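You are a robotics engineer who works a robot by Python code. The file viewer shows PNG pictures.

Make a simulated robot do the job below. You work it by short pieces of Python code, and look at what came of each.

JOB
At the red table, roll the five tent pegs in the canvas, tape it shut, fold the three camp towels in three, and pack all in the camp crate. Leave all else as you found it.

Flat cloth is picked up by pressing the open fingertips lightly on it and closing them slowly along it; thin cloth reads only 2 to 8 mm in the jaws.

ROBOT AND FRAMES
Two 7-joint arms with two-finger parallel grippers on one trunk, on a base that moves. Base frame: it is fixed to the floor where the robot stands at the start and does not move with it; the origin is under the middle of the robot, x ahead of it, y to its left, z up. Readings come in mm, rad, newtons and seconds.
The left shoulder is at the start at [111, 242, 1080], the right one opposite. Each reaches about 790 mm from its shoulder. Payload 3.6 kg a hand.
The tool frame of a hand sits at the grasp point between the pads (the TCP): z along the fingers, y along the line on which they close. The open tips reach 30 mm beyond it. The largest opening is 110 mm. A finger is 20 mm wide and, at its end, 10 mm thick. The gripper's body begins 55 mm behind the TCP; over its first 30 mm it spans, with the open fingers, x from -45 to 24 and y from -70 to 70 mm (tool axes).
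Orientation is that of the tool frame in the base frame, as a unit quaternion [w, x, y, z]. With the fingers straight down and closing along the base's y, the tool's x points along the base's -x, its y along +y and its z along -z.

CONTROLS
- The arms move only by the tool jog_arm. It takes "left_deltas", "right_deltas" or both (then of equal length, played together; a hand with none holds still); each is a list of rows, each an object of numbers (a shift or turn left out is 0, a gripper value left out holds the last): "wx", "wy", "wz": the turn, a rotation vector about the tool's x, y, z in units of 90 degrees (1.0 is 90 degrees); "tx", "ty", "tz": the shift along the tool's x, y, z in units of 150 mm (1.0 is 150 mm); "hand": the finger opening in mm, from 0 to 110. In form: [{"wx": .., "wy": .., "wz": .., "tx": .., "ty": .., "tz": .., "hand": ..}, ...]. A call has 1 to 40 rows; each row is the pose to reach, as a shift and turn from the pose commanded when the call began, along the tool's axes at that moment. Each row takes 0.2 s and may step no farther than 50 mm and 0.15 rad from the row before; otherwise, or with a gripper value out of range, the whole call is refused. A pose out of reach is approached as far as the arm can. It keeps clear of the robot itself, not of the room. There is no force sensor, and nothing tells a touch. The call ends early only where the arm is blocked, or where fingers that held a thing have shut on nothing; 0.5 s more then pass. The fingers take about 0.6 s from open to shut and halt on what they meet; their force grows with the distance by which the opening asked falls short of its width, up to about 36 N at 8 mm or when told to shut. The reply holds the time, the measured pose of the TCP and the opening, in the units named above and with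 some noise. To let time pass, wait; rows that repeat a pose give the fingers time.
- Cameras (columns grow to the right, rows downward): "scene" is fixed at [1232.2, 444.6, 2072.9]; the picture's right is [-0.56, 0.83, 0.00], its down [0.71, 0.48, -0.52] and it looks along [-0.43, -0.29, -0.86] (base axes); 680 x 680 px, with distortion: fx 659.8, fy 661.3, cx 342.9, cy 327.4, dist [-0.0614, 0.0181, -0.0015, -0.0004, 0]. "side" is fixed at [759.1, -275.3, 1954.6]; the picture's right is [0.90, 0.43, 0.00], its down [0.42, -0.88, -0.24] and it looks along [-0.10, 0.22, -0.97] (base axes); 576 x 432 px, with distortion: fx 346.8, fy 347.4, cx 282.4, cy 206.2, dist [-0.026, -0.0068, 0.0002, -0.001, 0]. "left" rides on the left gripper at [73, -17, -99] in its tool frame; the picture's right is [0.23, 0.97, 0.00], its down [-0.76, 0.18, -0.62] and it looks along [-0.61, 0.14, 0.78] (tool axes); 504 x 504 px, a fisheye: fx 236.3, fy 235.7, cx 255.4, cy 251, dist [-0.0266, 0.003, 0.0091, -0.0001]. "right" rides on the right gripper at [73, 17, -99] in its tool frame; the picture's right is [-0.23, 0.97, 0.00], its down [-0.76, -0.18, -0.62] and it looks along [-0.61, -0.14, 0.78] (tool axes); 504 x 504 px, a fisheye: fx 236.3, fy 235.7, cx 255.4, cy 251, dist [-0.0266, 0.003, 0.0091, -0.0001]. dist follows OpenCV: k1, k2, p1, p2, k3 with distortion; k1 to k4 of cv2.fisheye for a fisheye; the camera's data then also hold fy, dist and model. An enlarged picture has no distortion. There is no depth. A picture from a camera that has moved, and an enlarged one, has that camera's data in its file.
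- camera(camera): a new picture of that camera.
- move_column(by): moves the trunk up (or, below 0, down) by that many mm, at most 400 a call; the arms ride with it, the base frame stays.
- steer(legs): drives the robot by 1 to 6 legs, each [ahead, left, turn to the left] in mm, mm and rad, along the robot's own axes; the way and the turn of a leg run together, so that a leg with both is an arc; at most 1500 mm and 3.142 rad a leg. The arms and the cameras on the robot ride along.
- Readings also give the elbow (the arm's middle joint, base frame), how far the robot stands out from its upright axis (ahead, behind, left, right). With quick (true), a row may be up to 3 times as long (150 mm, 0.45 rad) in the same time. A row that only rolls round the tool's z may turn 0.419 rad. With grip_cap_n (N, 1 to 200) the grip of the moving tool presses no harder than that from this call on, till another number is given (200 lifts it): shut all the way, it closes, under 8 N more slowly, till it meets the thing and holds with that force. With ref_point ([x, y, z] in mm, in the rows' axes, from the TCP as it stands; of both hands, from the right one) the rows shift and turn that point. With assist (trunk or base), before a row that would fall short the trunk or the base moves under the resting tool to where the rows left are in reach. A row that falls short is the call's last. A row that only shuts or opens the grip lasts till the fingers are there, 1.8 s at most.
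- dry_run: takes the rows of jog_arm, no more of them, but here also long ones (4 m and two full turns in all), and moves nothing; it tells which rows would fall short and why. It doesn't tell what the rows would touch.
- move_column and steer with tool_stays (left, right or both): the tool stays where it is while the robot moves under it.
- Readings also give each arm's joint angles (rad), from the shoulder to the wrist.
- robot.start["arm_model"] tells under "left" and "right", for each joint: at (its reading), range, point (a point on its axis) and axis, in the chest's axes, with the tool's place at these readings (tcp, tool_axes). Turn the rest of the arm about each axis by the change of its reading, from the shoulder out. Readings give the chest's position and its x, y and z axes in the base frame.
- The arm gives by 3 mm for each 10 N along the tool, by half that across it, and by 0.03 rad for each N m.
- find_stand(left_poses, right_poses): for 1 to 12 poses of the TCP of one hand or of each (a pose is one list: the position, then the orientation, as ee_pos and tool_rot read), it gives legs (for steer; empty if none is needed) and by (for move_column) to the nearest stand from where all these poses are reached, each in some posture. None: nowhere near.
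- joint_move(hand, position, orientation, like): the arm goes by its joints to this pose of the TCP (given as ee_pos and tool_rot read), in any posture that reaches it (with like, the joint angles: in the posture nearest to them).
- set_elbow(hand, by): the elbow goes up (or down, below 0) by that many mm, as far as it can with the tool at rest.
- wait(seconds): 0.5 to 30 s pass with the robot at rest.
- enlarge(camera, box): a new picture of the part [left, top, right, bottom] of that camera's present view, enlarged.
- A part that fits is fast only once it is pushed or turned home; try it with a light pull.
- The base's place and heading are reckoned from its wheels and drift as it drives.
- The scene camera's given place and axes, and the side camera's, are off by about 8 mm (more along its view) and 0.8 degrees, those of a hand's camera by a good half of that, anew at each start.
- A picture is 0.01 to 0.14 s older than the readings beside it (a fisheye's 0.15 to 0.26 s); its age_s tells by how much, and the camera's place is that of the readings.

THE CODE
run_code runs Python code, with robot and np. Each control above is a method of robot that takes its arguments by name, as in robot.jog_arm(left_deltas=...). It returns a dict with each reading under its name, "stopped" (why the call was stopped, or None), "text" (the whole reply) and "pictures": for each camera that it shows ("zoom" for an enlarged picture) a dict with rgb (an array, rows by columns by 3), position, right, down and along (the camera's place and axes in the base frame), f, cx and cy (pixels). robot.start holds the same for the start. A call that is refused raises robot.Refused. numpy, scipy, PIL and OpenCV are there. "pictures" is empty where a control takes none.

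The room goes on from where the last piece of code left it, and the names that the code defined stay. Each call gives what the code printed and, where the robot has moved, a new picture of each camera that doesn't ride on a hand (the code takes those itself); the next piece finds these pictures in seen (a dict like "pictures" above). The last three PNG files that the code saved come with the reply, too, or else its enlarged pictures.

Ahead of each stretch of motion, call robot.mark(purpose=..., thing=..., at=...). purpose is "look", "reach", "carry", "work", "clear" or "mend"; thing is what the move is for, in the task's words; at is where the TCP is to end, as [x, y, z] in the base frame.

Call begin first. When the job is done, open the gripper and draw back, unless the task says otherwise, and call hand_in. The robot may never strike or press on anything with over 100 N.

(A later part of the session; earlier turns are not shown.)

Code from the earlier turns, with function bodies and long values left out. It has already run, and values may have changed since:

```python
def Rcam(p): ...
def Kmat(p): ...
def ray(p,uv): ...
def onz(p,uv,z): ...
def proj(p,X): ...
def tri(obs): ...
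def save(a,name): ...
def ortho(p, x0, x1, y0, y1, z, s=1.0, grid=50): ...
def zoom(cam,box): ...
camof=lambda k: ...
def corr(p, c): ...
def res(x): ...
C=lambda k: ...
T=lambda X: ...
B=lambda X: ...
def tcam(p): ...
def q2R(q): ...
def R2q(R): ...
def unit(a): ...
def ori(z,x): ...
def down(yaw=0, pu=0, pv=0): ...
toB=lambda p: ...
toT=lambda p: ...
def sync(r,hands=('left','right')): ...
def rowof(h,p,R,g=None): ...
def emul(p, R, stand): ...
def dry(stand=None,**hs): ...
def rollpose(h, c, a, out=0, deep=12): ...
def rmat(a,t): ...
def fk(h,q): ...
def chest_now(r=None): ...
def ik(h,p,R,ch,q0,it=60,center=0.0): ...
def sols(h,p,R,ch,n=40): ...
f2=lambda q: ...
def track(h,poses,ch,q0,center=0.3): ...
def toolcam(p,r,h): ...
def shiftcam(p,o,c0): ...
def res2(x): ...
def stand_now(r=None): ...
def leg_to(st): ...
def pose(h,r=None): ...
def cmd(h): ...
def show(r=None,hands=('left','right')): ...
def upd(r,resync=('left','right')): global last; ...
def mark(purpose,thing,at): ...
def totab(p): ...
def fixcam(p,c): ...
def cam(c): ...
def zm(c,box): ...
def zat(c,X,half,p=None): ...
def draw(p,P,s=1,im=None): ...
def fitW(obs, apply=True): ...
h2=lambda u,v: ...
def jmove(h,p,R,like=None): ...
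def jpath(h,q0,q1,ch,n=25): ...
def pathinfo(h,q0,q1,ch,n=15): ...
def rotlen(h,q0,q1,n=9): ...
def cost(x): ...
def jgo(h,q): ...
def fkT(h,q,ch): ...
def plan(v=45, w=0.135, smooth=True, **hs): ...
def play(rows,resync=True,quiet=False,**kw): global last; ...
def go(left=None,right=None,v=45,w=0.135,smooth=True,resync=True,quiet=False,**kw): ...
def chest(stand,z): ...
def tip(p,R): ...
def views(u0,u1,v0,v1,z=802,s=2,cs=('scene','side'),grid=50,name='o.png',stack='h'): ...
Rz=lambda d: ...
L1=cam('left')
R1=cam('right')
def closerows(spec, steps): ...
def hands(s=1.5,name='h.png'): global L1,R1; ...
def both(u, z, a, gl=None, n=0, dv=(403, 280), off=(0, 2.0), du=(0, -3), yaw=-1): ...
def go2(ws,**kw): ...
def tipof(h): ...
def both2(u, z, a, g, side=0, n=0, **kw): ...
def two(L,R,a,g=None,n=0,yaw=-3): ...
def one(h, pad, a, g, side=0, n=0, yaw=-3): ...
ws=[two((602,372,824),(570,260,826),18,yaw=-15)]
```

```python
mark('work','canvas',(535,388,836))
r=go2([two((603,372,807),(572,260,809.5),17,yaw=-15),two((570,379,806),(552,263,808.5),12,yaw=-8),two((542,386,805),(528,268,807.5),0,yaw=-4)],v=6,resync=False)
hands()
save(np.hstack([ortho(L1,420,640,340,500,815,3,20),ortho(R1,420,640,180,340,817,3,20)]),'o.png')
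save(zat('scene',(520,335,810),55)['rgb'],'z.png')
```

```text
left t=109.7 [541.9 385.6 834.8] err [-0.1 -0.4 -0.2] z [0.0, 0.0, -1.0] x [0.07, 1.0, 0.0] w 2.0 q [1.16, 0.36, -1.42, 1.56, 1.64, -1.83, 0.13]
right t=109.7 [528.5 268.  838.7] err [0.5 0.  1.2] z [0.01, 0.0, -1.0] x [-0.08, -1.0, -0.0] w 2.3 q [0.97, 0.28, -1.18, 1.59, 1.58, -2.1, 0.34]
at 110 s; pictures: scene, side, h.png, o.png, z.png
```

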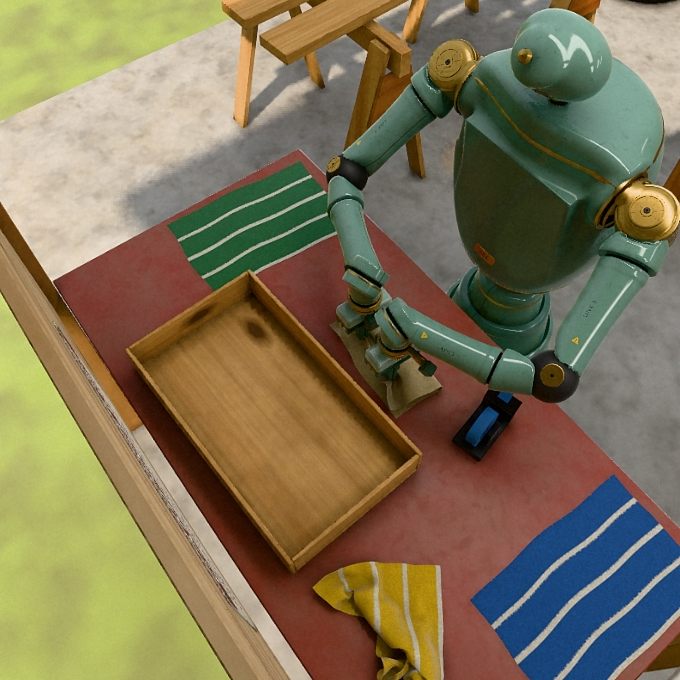

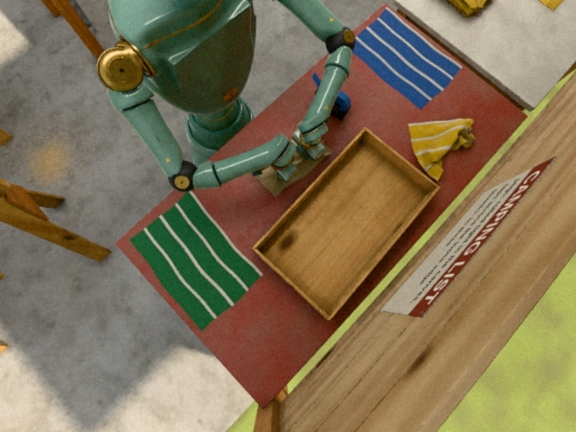

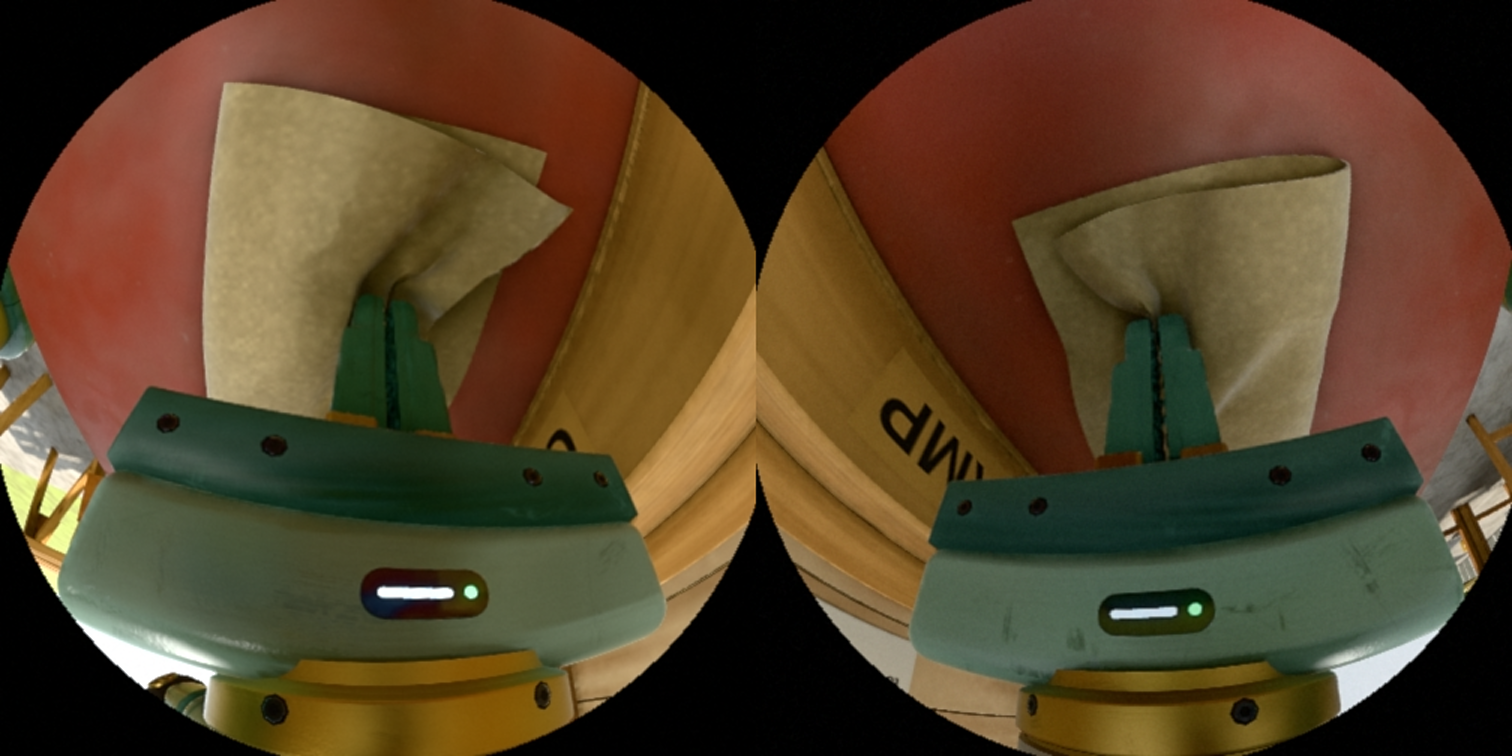

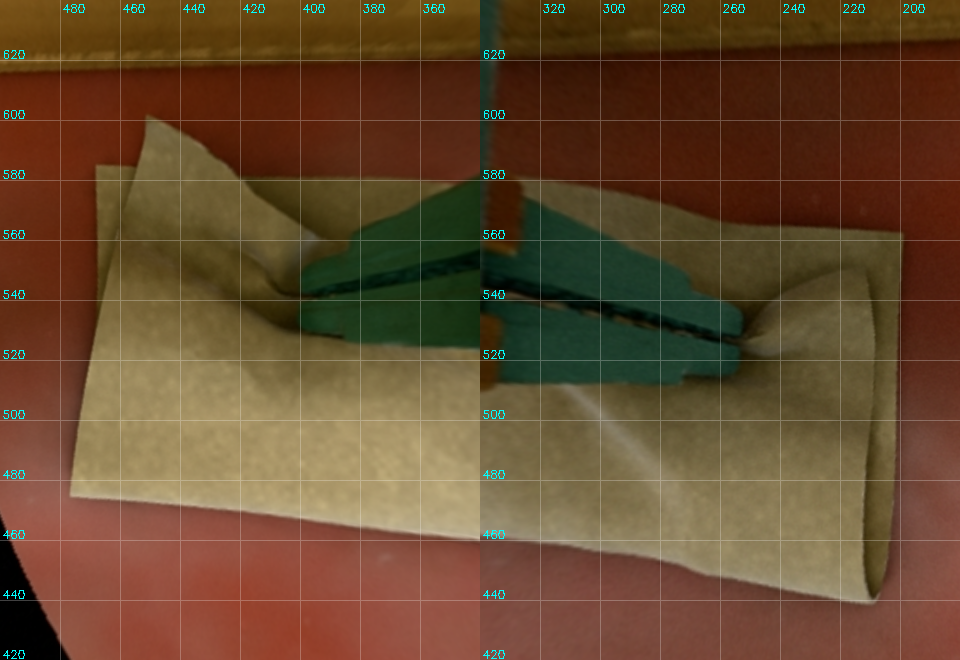

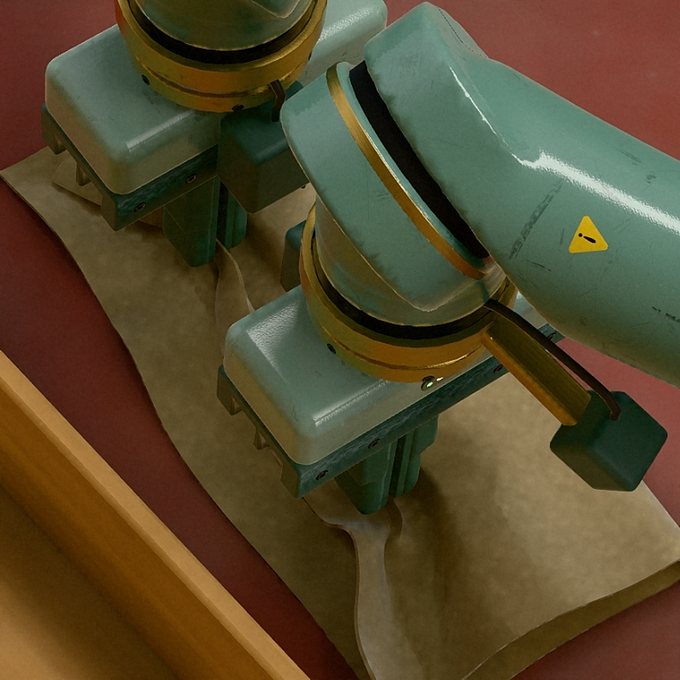

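```python
mark('work','canvas',(492,388,854))
r=go2([two((543,386,818),(529,268,820),0,yaw=-4),two((530,388,828),(520,268,830),0,yaw=-4),two((492,390,826),(491,268,828),0,yaw=-3.5)],v=9,resync=True)
hands()
save(np.hstack([ortho(L1,400,620,340,500,810,3,20),ortho(R1,400,620,180,340,812,3,20)]),'o.png')
save(zat('scene',(520,335,810),55)['rgb'],'z.png')
```

```text
left t=112.1 [491.5 390.4 855.2] err [-0.5  0.4 -0.8] z [0.01, -0.0, -1.0] x [0.06, 1.0, -0.0] w 2.0 q [1.18, 0.44, -1.48, 1.82, 1.69, -1.89, 0.34]
right t=112.1 [490.6 268.4 857.5] err [-0.4  0.4 -0.5] z [0.01, 0.0, -1.0] x [-0.06, -1.0, -0.0] w 2.3 q [0.98, 0.33, -1.22, 1.78, 1.68, -2.19, 0.51]
at 112 s; pictures: scene, side, h.png, o.png, z.png
```

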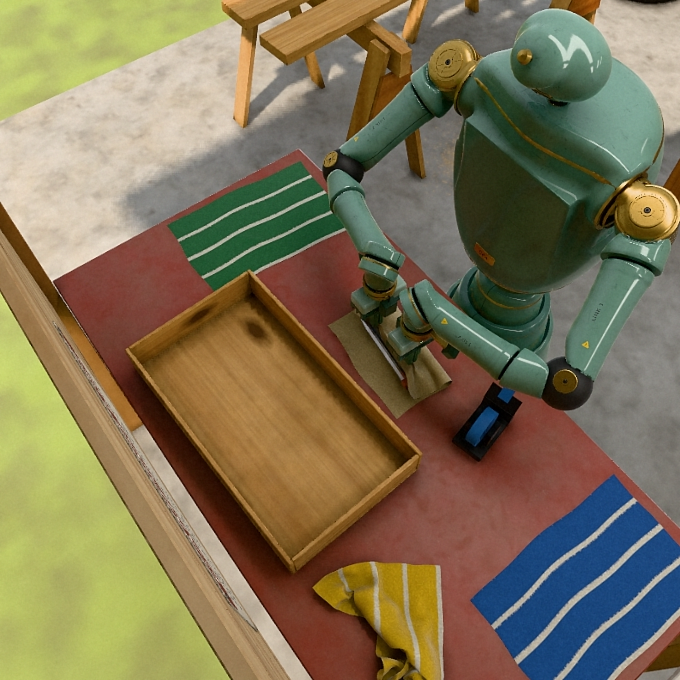

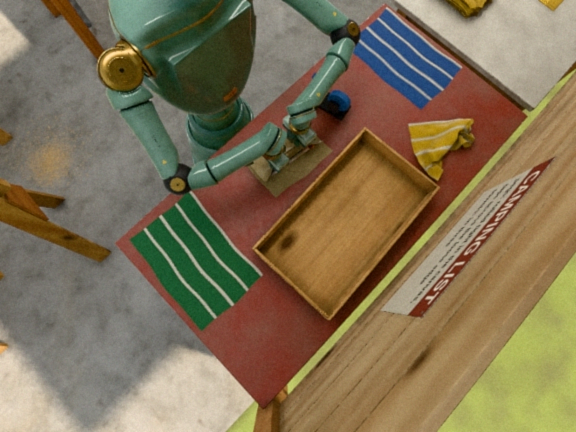

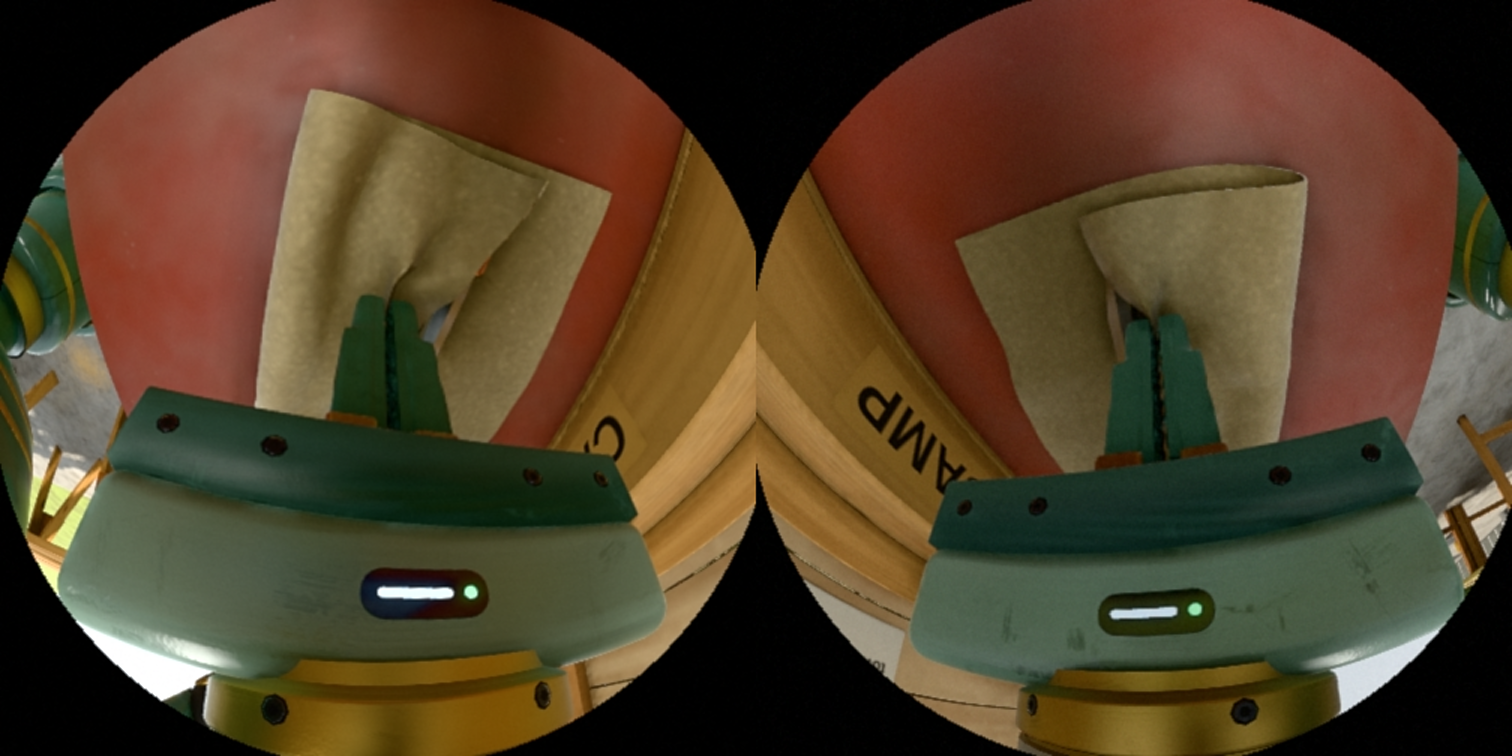

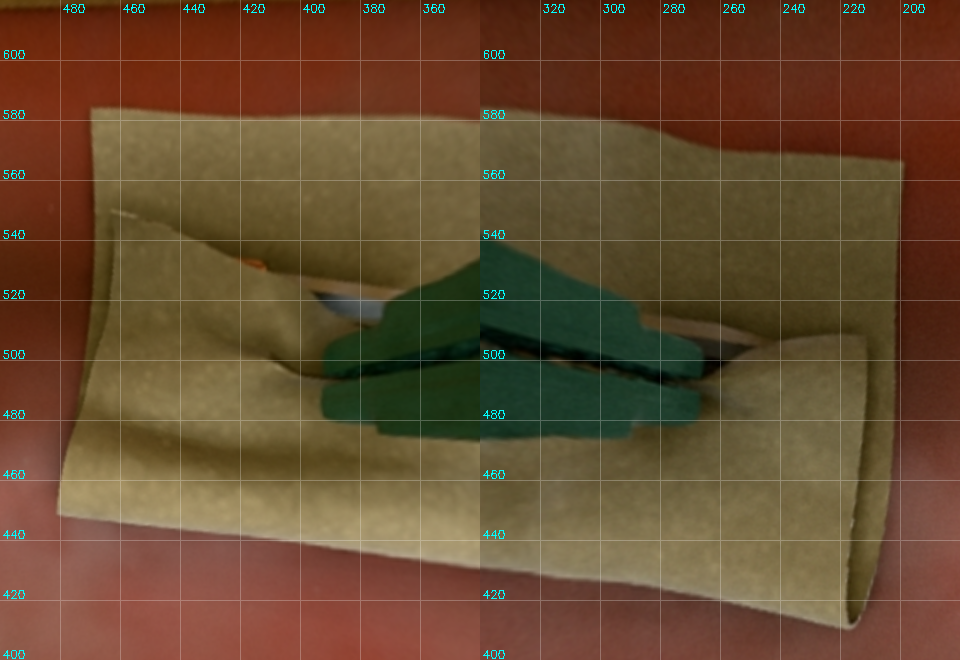

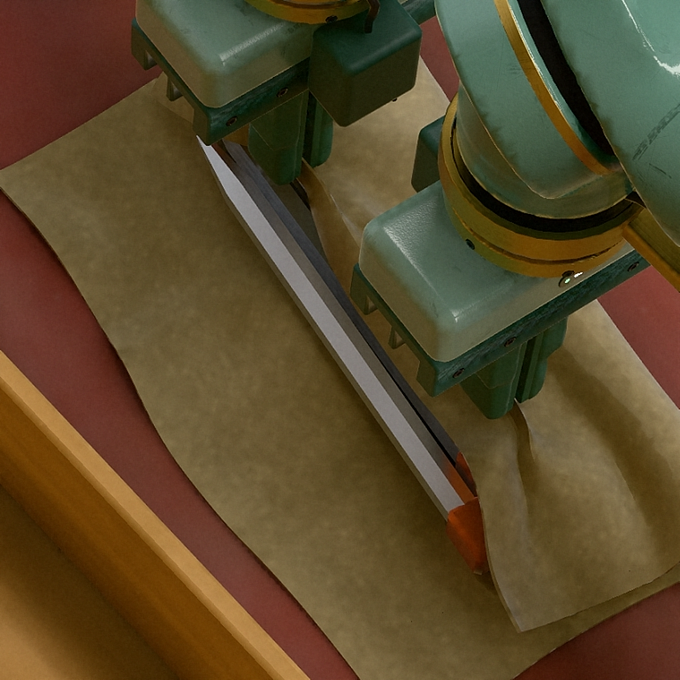

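```python
r=go2([two((480,388,820),(497,266,823),0,0,2,yaw=-3.5),two((486,388,820),(503,266,823),0,14,1,yaw=-3.5),two((497,388,821),(513,266,824),0,36,2,yaw=-3.5)],smooth=False,quiet=True)
mark('reach','canvas',(562,268,833))
r=go2([two((505,389,848),(518,266,850),0,36,2,yaw=-3.5),two((562,396,846),(556,268,848),4,36,yaw=-3.5),two((564,396,828),(556,268,830),4,36,2,yaw=-3.5)],v=25)
hands()
save(np.hstack([ortho(L1,400,620,340,500,803,3,20),ortho(R1,400,620,180,340,805,3,20)]),'o.png')
```

```text
left t=115.6 [562.5 395.6 857.9] err [ 0.6 -0.6 -0. ] z [0.07, -0.0, -1.0] x [0.06, 1.0, 0.0] w 36.3 q [1.2, 0.38, -1.4, 1.58, 1.63, -1.85, 0.13]
right t=115.6 [554.3 268.8 859.6] err [ 0.4  0.7 -0.3] z [0.07, -0.01, -1.0] x [-0.06, -1.0, 0.0] w 36.3 q [1.01, 0.26, -1.14, 1.56, 1.56, -2.12, 0.3]
at 116 s; pictures: scene, side, h.png, o.png
```

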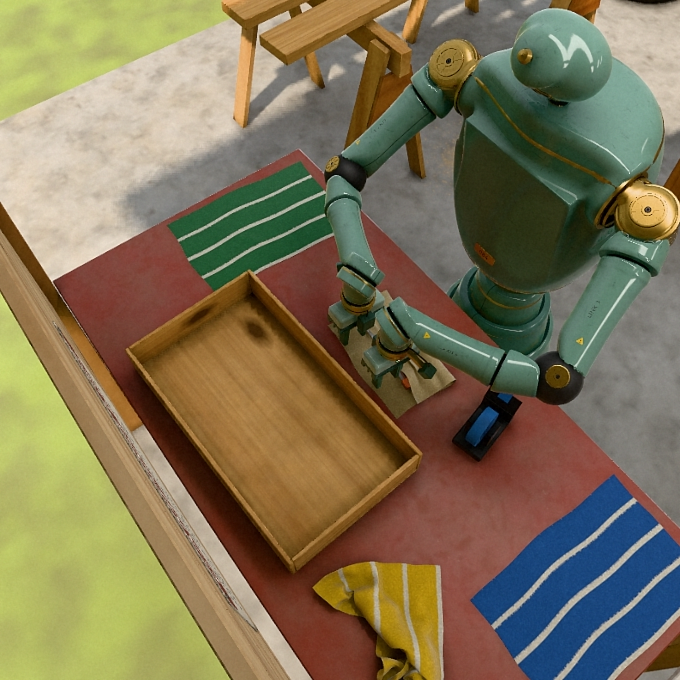

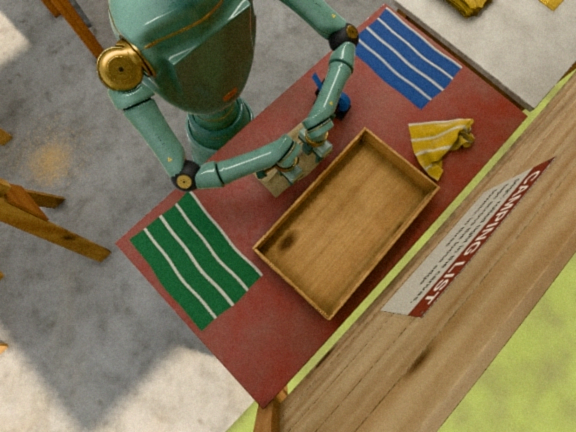

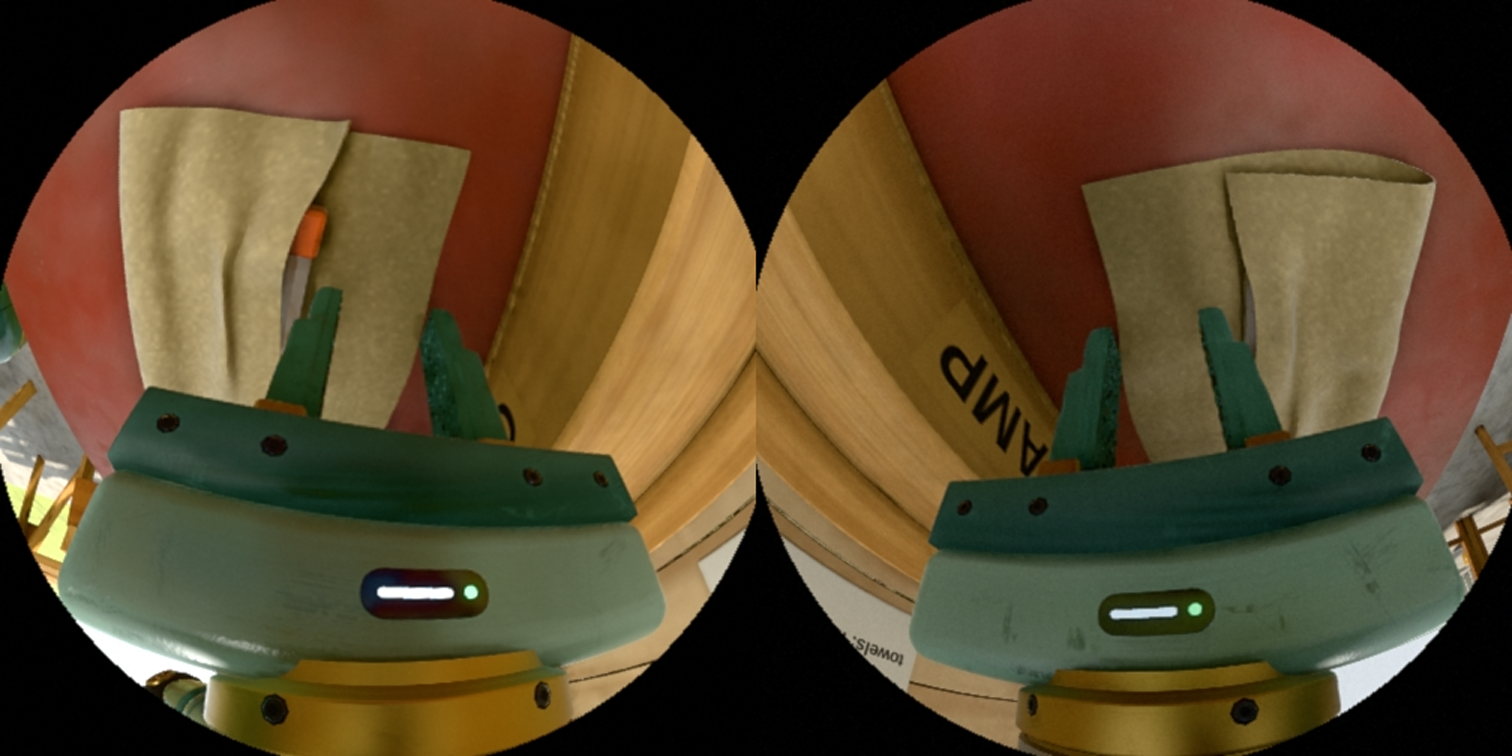

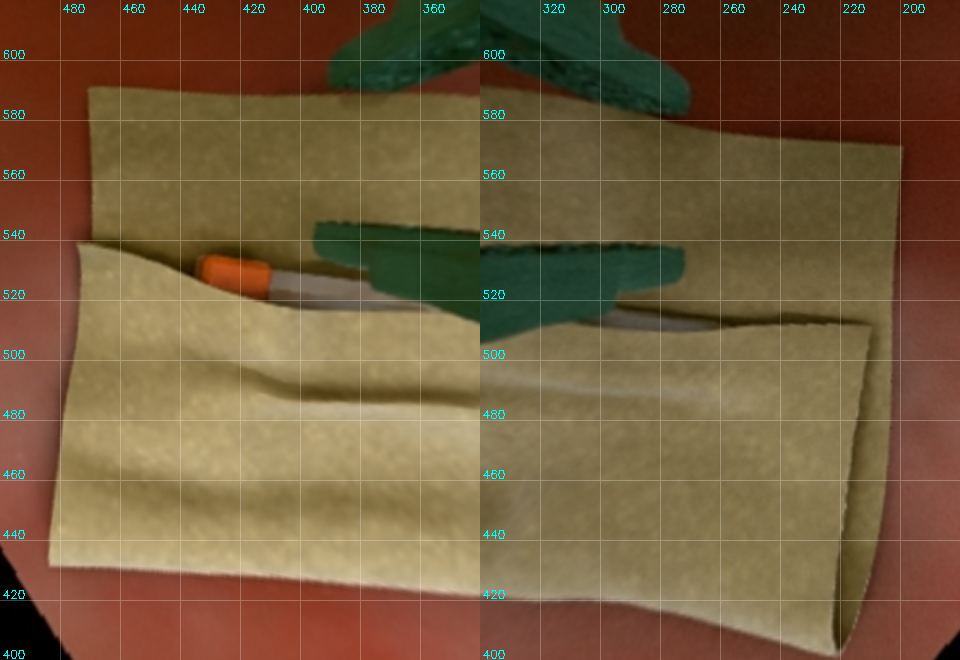

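```python
r=go2([two((565,396,808),(556,268,810),0,30,yaw=-2),two((565,396,798.3),(556,268,800.8),0,30,2,yaw=-2)],v=10,resync=False)
```

```text
left t=117.1 [564.5 395.6 829.7] err [-0.5 -0.4  1.4] z [0.0, -0.0, -1.0] x [0.04, 1.0, -0.0] w 30.0 q [1.16, 0.34, -1.39, 1.46, 1.63, -1.81, 0.05]
right t=117.1 [556.5 267.3 833.9] err [ 0.5 -0.7  3.1] z [0.01, 0.0, -1.0] x [-0.04, -1.0, -0.0] w 30.4 q [0.98, 0.23, -1.13, 1.45, 1.54, -2.06, 0.18]
at 117 s; pictures: scene, side
```

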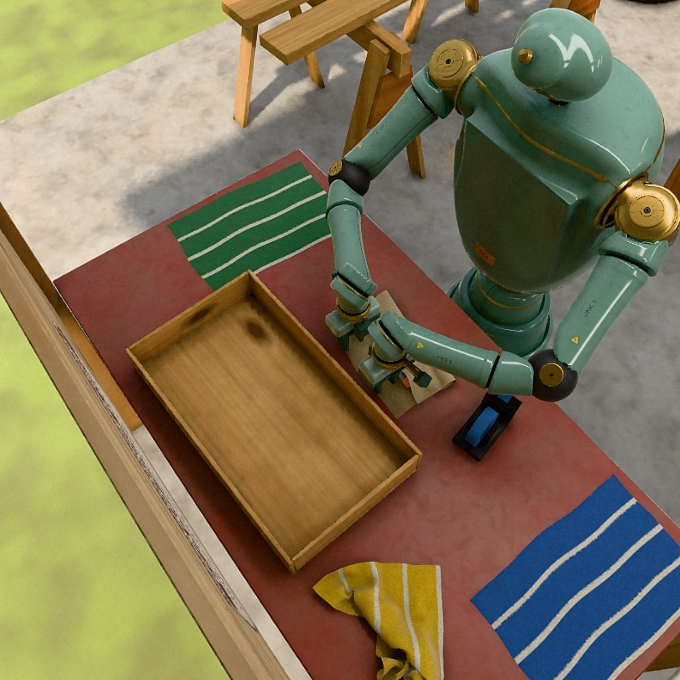

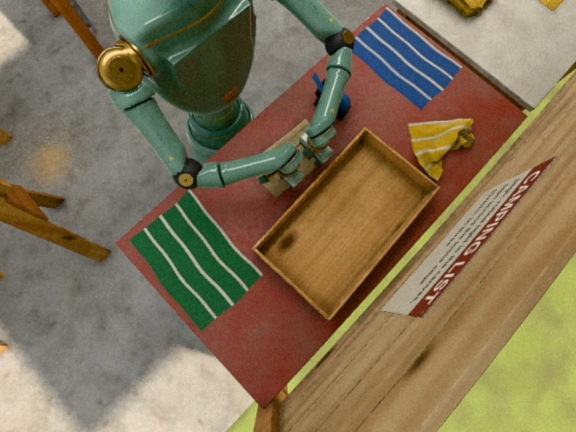

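```python
mark('work','canvas',(544,268,833))
r=play(closerows({'left':((-12,0,0),0.4),'right':((-12,0,0),-0.6)},[30,26,22,18,14,10,0,0]),resync=False)
hands()
```

```text
left t=119.2 [553.1 395.3 829.4] err [ 0.1 -0.7  1.5] z [0.0, -0.0, -1.0] x [0.04, 1.0, -0.0] w 2.0 q [1.15, 0.36, -1.4, 1.52, 1.62, -1.81, 0.1]
right t=119.2 [544.9 268.3 834. ] err [0.9 0.3 2.6] z [-0.0, 0.0, -1.0] x [-0.04, -1.0, -0.0] w 2.3 q [0.97, 0.24, -1.15, 1.5, 1.56, -2.08, 0.22]
at 119 s; pictures: scene, side, h.png
```

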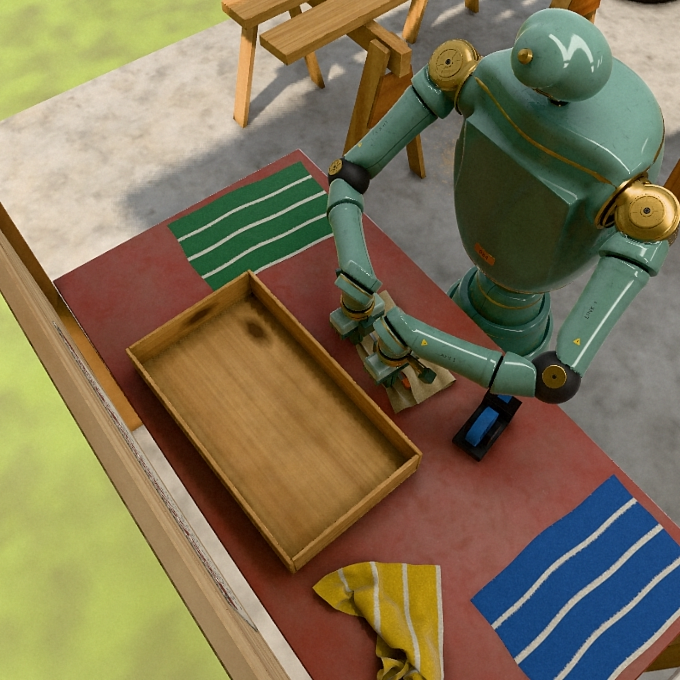

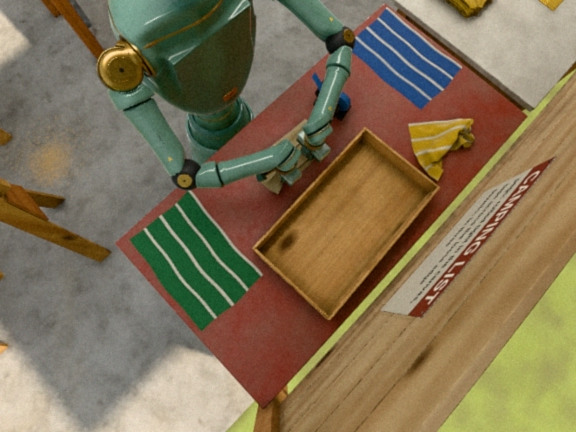

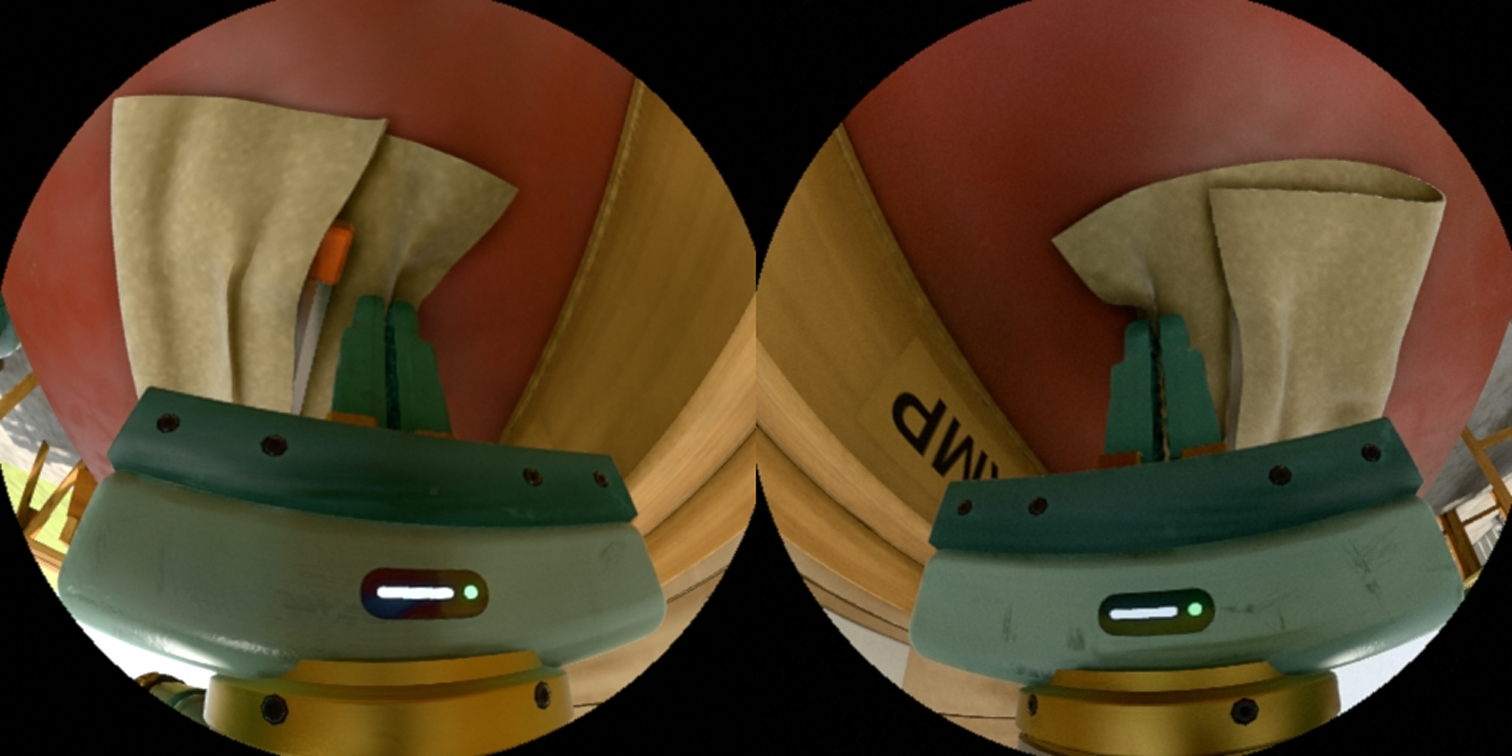

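```python
mark('work','canvas',(375,268,840))
r=go2([two((549,396,812),(540,268,815),2,yaw=-2),two((530,396,834),(521,268,837),8,yaw=-2.5),two((495,396,847),(486,268,850),16,yaw=-3),two((470,396,850),(461,268,853),18,yaw=-3)],v=10,resync=True)
hands()
save(np.hstack([ortho(L1,360,580,340,500,815,3,20),ortho(R1,360,580,180,340,817,3,20)]),'o.png')
save(zat('scene',(470,335,810),55)['rgb'],'z.png')
```

```text
left t=122.1 [460.3 396.1 878.6] err [-0.5 -0.4  0.1] z [0.31, -0.02, -0.95] x [0.05, 1.0, -0.01] w 2.0 q [1.15, 0.52, -1.55, 2.16, 1.38, -1.98, 0.65]
right t=122.1 [451.9 268.9 881.5] err [ 0.2  0.4 -0. ] z [0.31, -0.01, -0.95] x [-0.05, -1.0, -0.0] w 2.3 q [0.94, 0.38, -1.34, 2.12, 1.44, -2.32, 0.8]
at 122 s; pictures: scene, side, h.png, o.png, z.png
```

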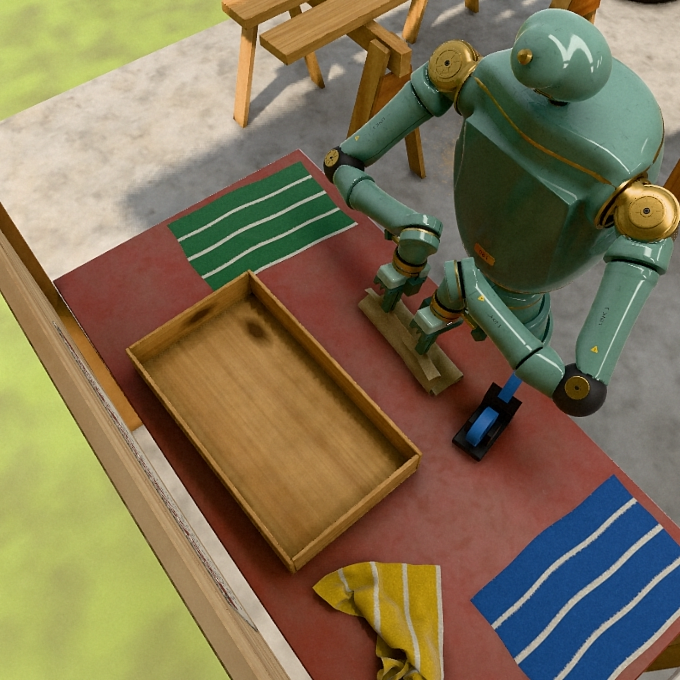

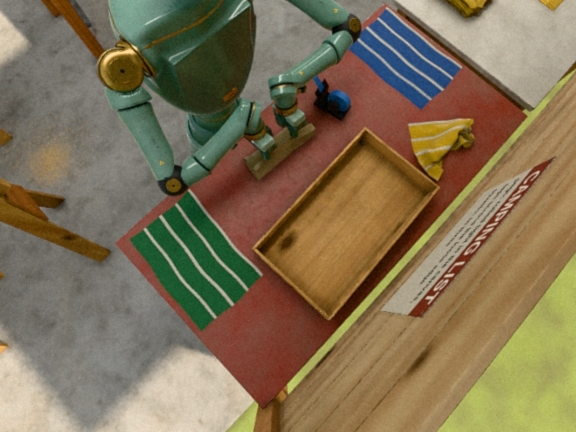

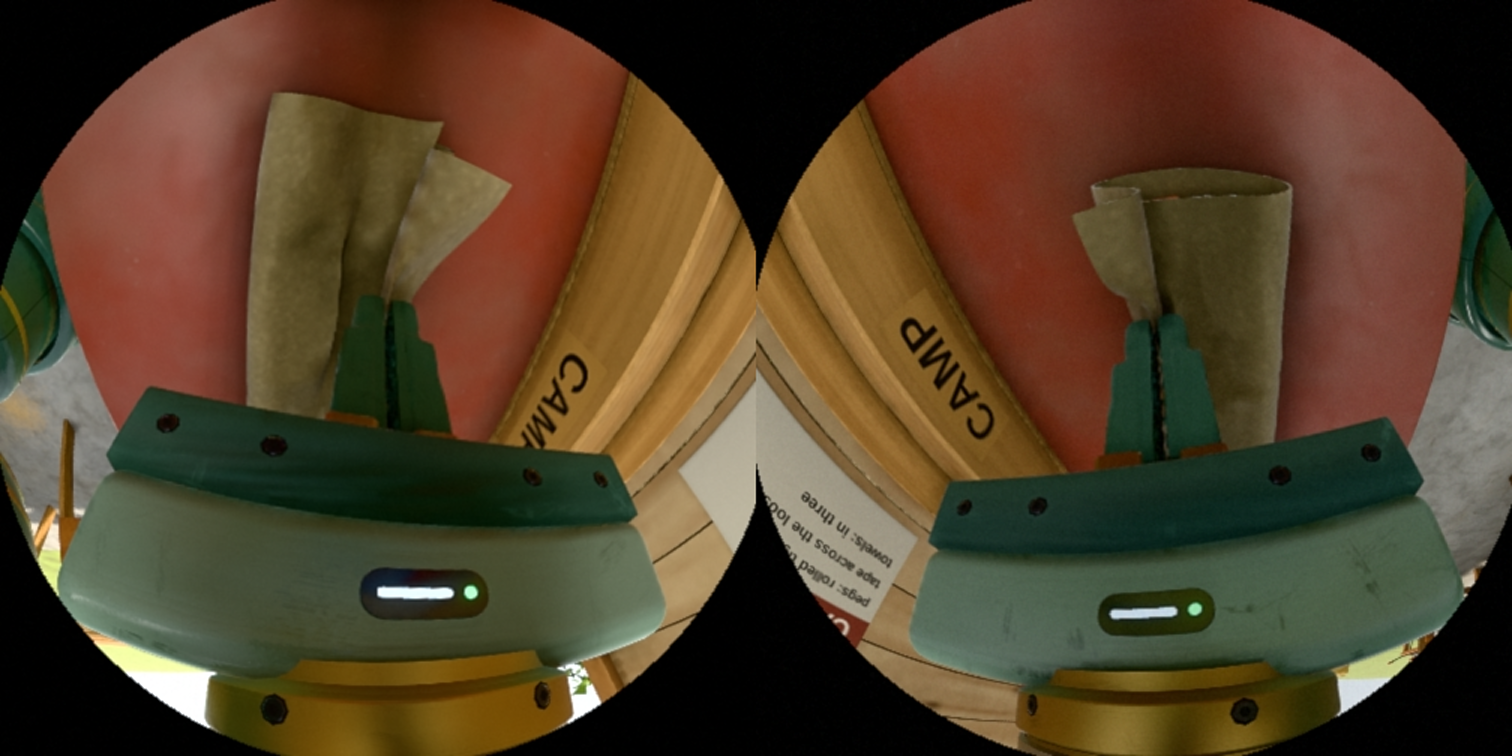

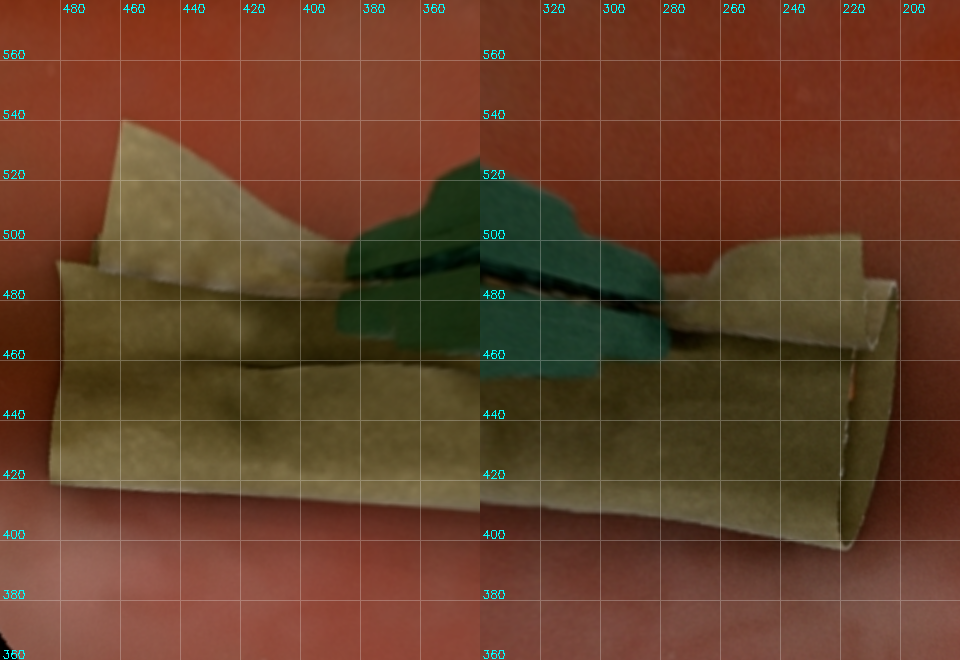

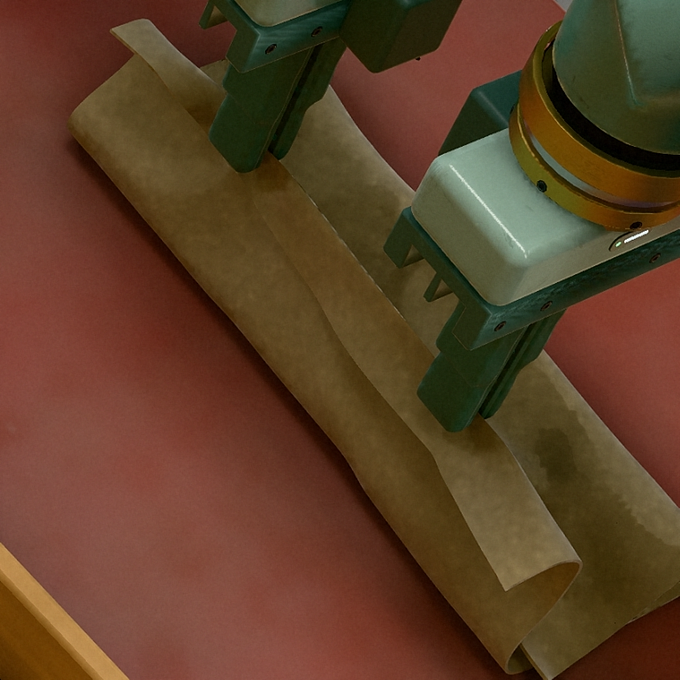

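```python
ws=[two((430,397,851),(421,269,854),14,yaw=-3),two((392,398,846),(383,270,849),8,yaw=-3)]
print(dry(left=[w[0] for w in ws],right=[w[1] for w in ws])['text'])
r=go2(ws,v=10,resync=True)
hands()
save(np.hstack([ortho(L1,320,520,340,500,815,3,20),ortho(R1,320,520,180,340,817,3,20)]),'o.png')
save(zat('scene',(430,335,810),55)['rgb'],'z.png')
```

```text
every row is in reach
left t=124.6 [387.6 398.  875.9] err [-0.2 -0.2  0.2] z [0.14, -0.01, -0.99] x [0.05, 1.0, -0.0] w 2.0 q [1.14, 0.51, -1.6, 2.28, 1.56, -2.07, 0.83]
right t=124.6 [378.6 270.5 879. ] err [-0.2  0.3  0.3] z [0.15, -0.01, -0.99] x [-0.05, -1.0, -0.0] w 2.3 q [0.94, 0.38, -1.43, 2.24, 1.66, -2.4, 1.05]
at 125 s; pictures: scene, side, h.png, o.png, z.png
```

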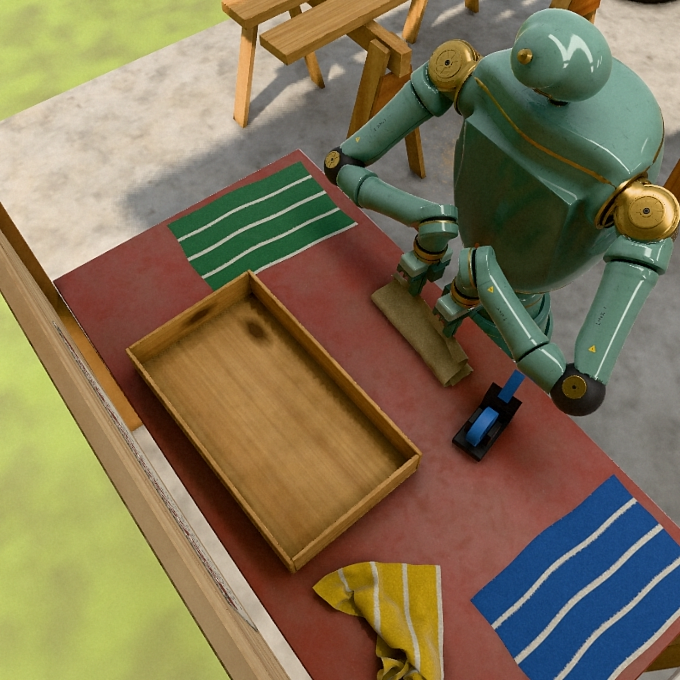

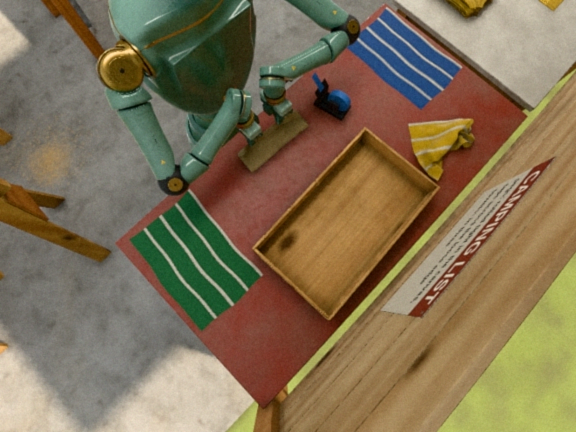

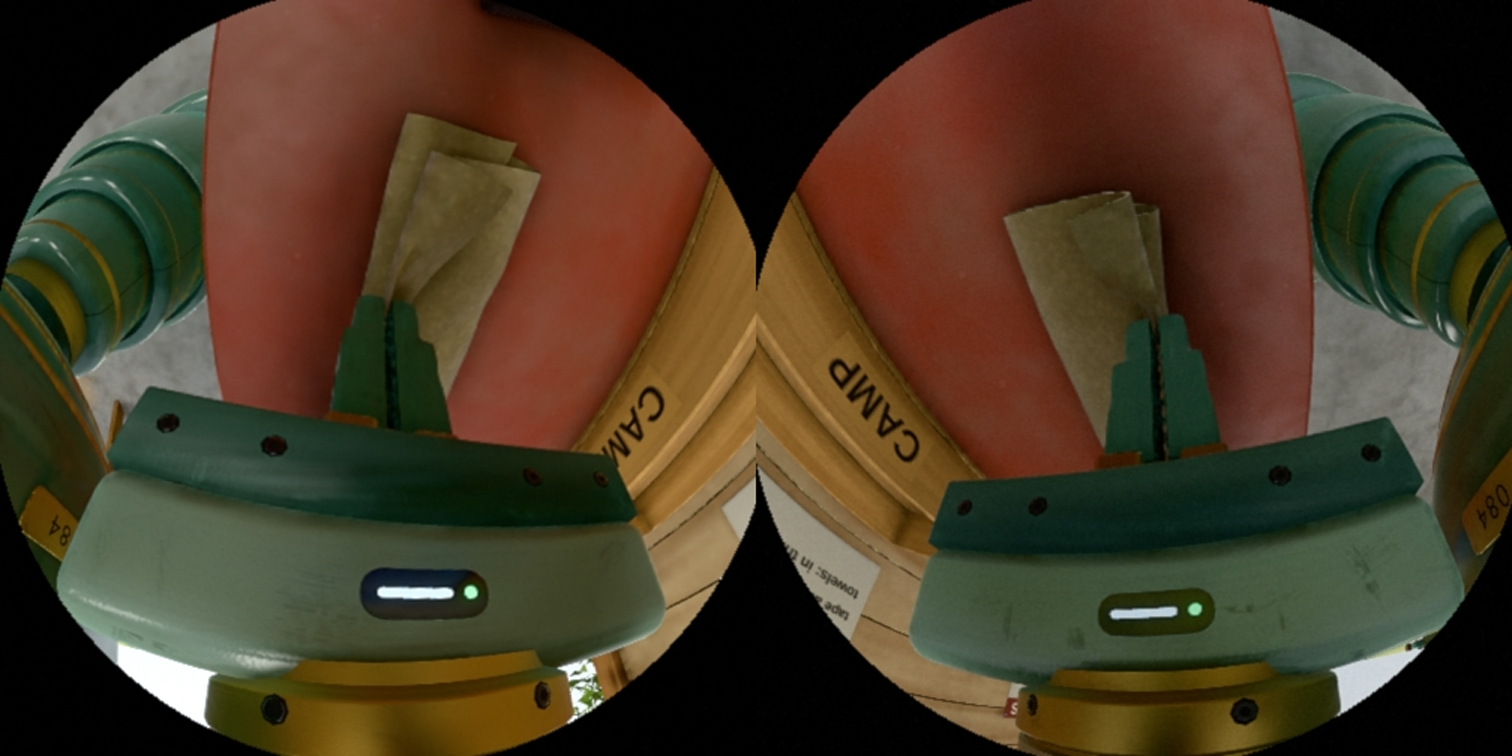

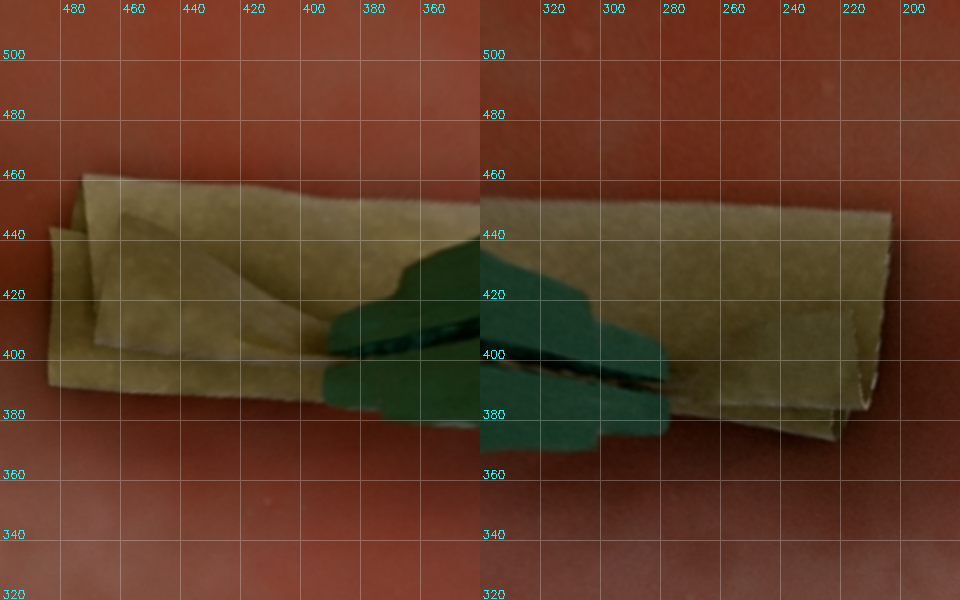

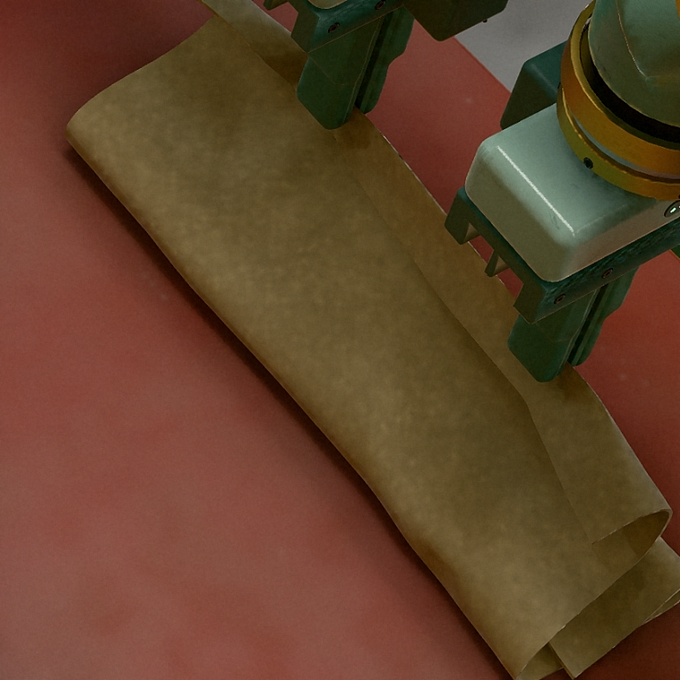

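```python
L=[one('left',(384,398,843),6,0),one('left',(380,397,840),4,0)]
Rr=[one('right',(366,271,832),4,0),one('right',(360,272,810),0,0)]
print(dry(left=L,right=Rr)['text'])
r=go(left=L,right=Rr,v=9,resync=True)
r=go(right=[one('right',(361,272,810),0,14,1,1),one('right',(361,272,810),0,34,1,2)],smooth=False)
hands()
save(np.hstack([ortho(L1,320,520,340,500,815,3,20),ortho(R1,320,520,180,340,817,3,20)]),'o.png')
```

```text
every row is in reach
left t=126.4 [377.2 396.5 868.5] err [-0.7 -0.6 -1.4] z [0.07, -0.01, -1.0] x [0.06, 1.0, -0.0] w 2.0 q [1.13, 0.5, -1.6, 2.26, 1.61, -2.04, 0.8]
right t=126.4 [359.7 273.2 841.2] err [-0.3  1.2  1.2] z [-0.0, 0.01, -1.0] x [-0.06, -1.0, -0.01] w 2.3 q [0.82, 0.38, -1.38, 2.15, 1.62, -2.3, 0.9]
right t=127.2 [343.7 270.7 838.5] err [-0.3 -2.2 -1.5] z [-0.0, -0.01, -1.0] x [-0.05, -1.0, 0.01] w 34.3 q [0.81, 0.39, -1.42, 2.18, 1.62, -2.32, 0.95]
at 127 s; pictures: scene, side, h.png, o.png
```

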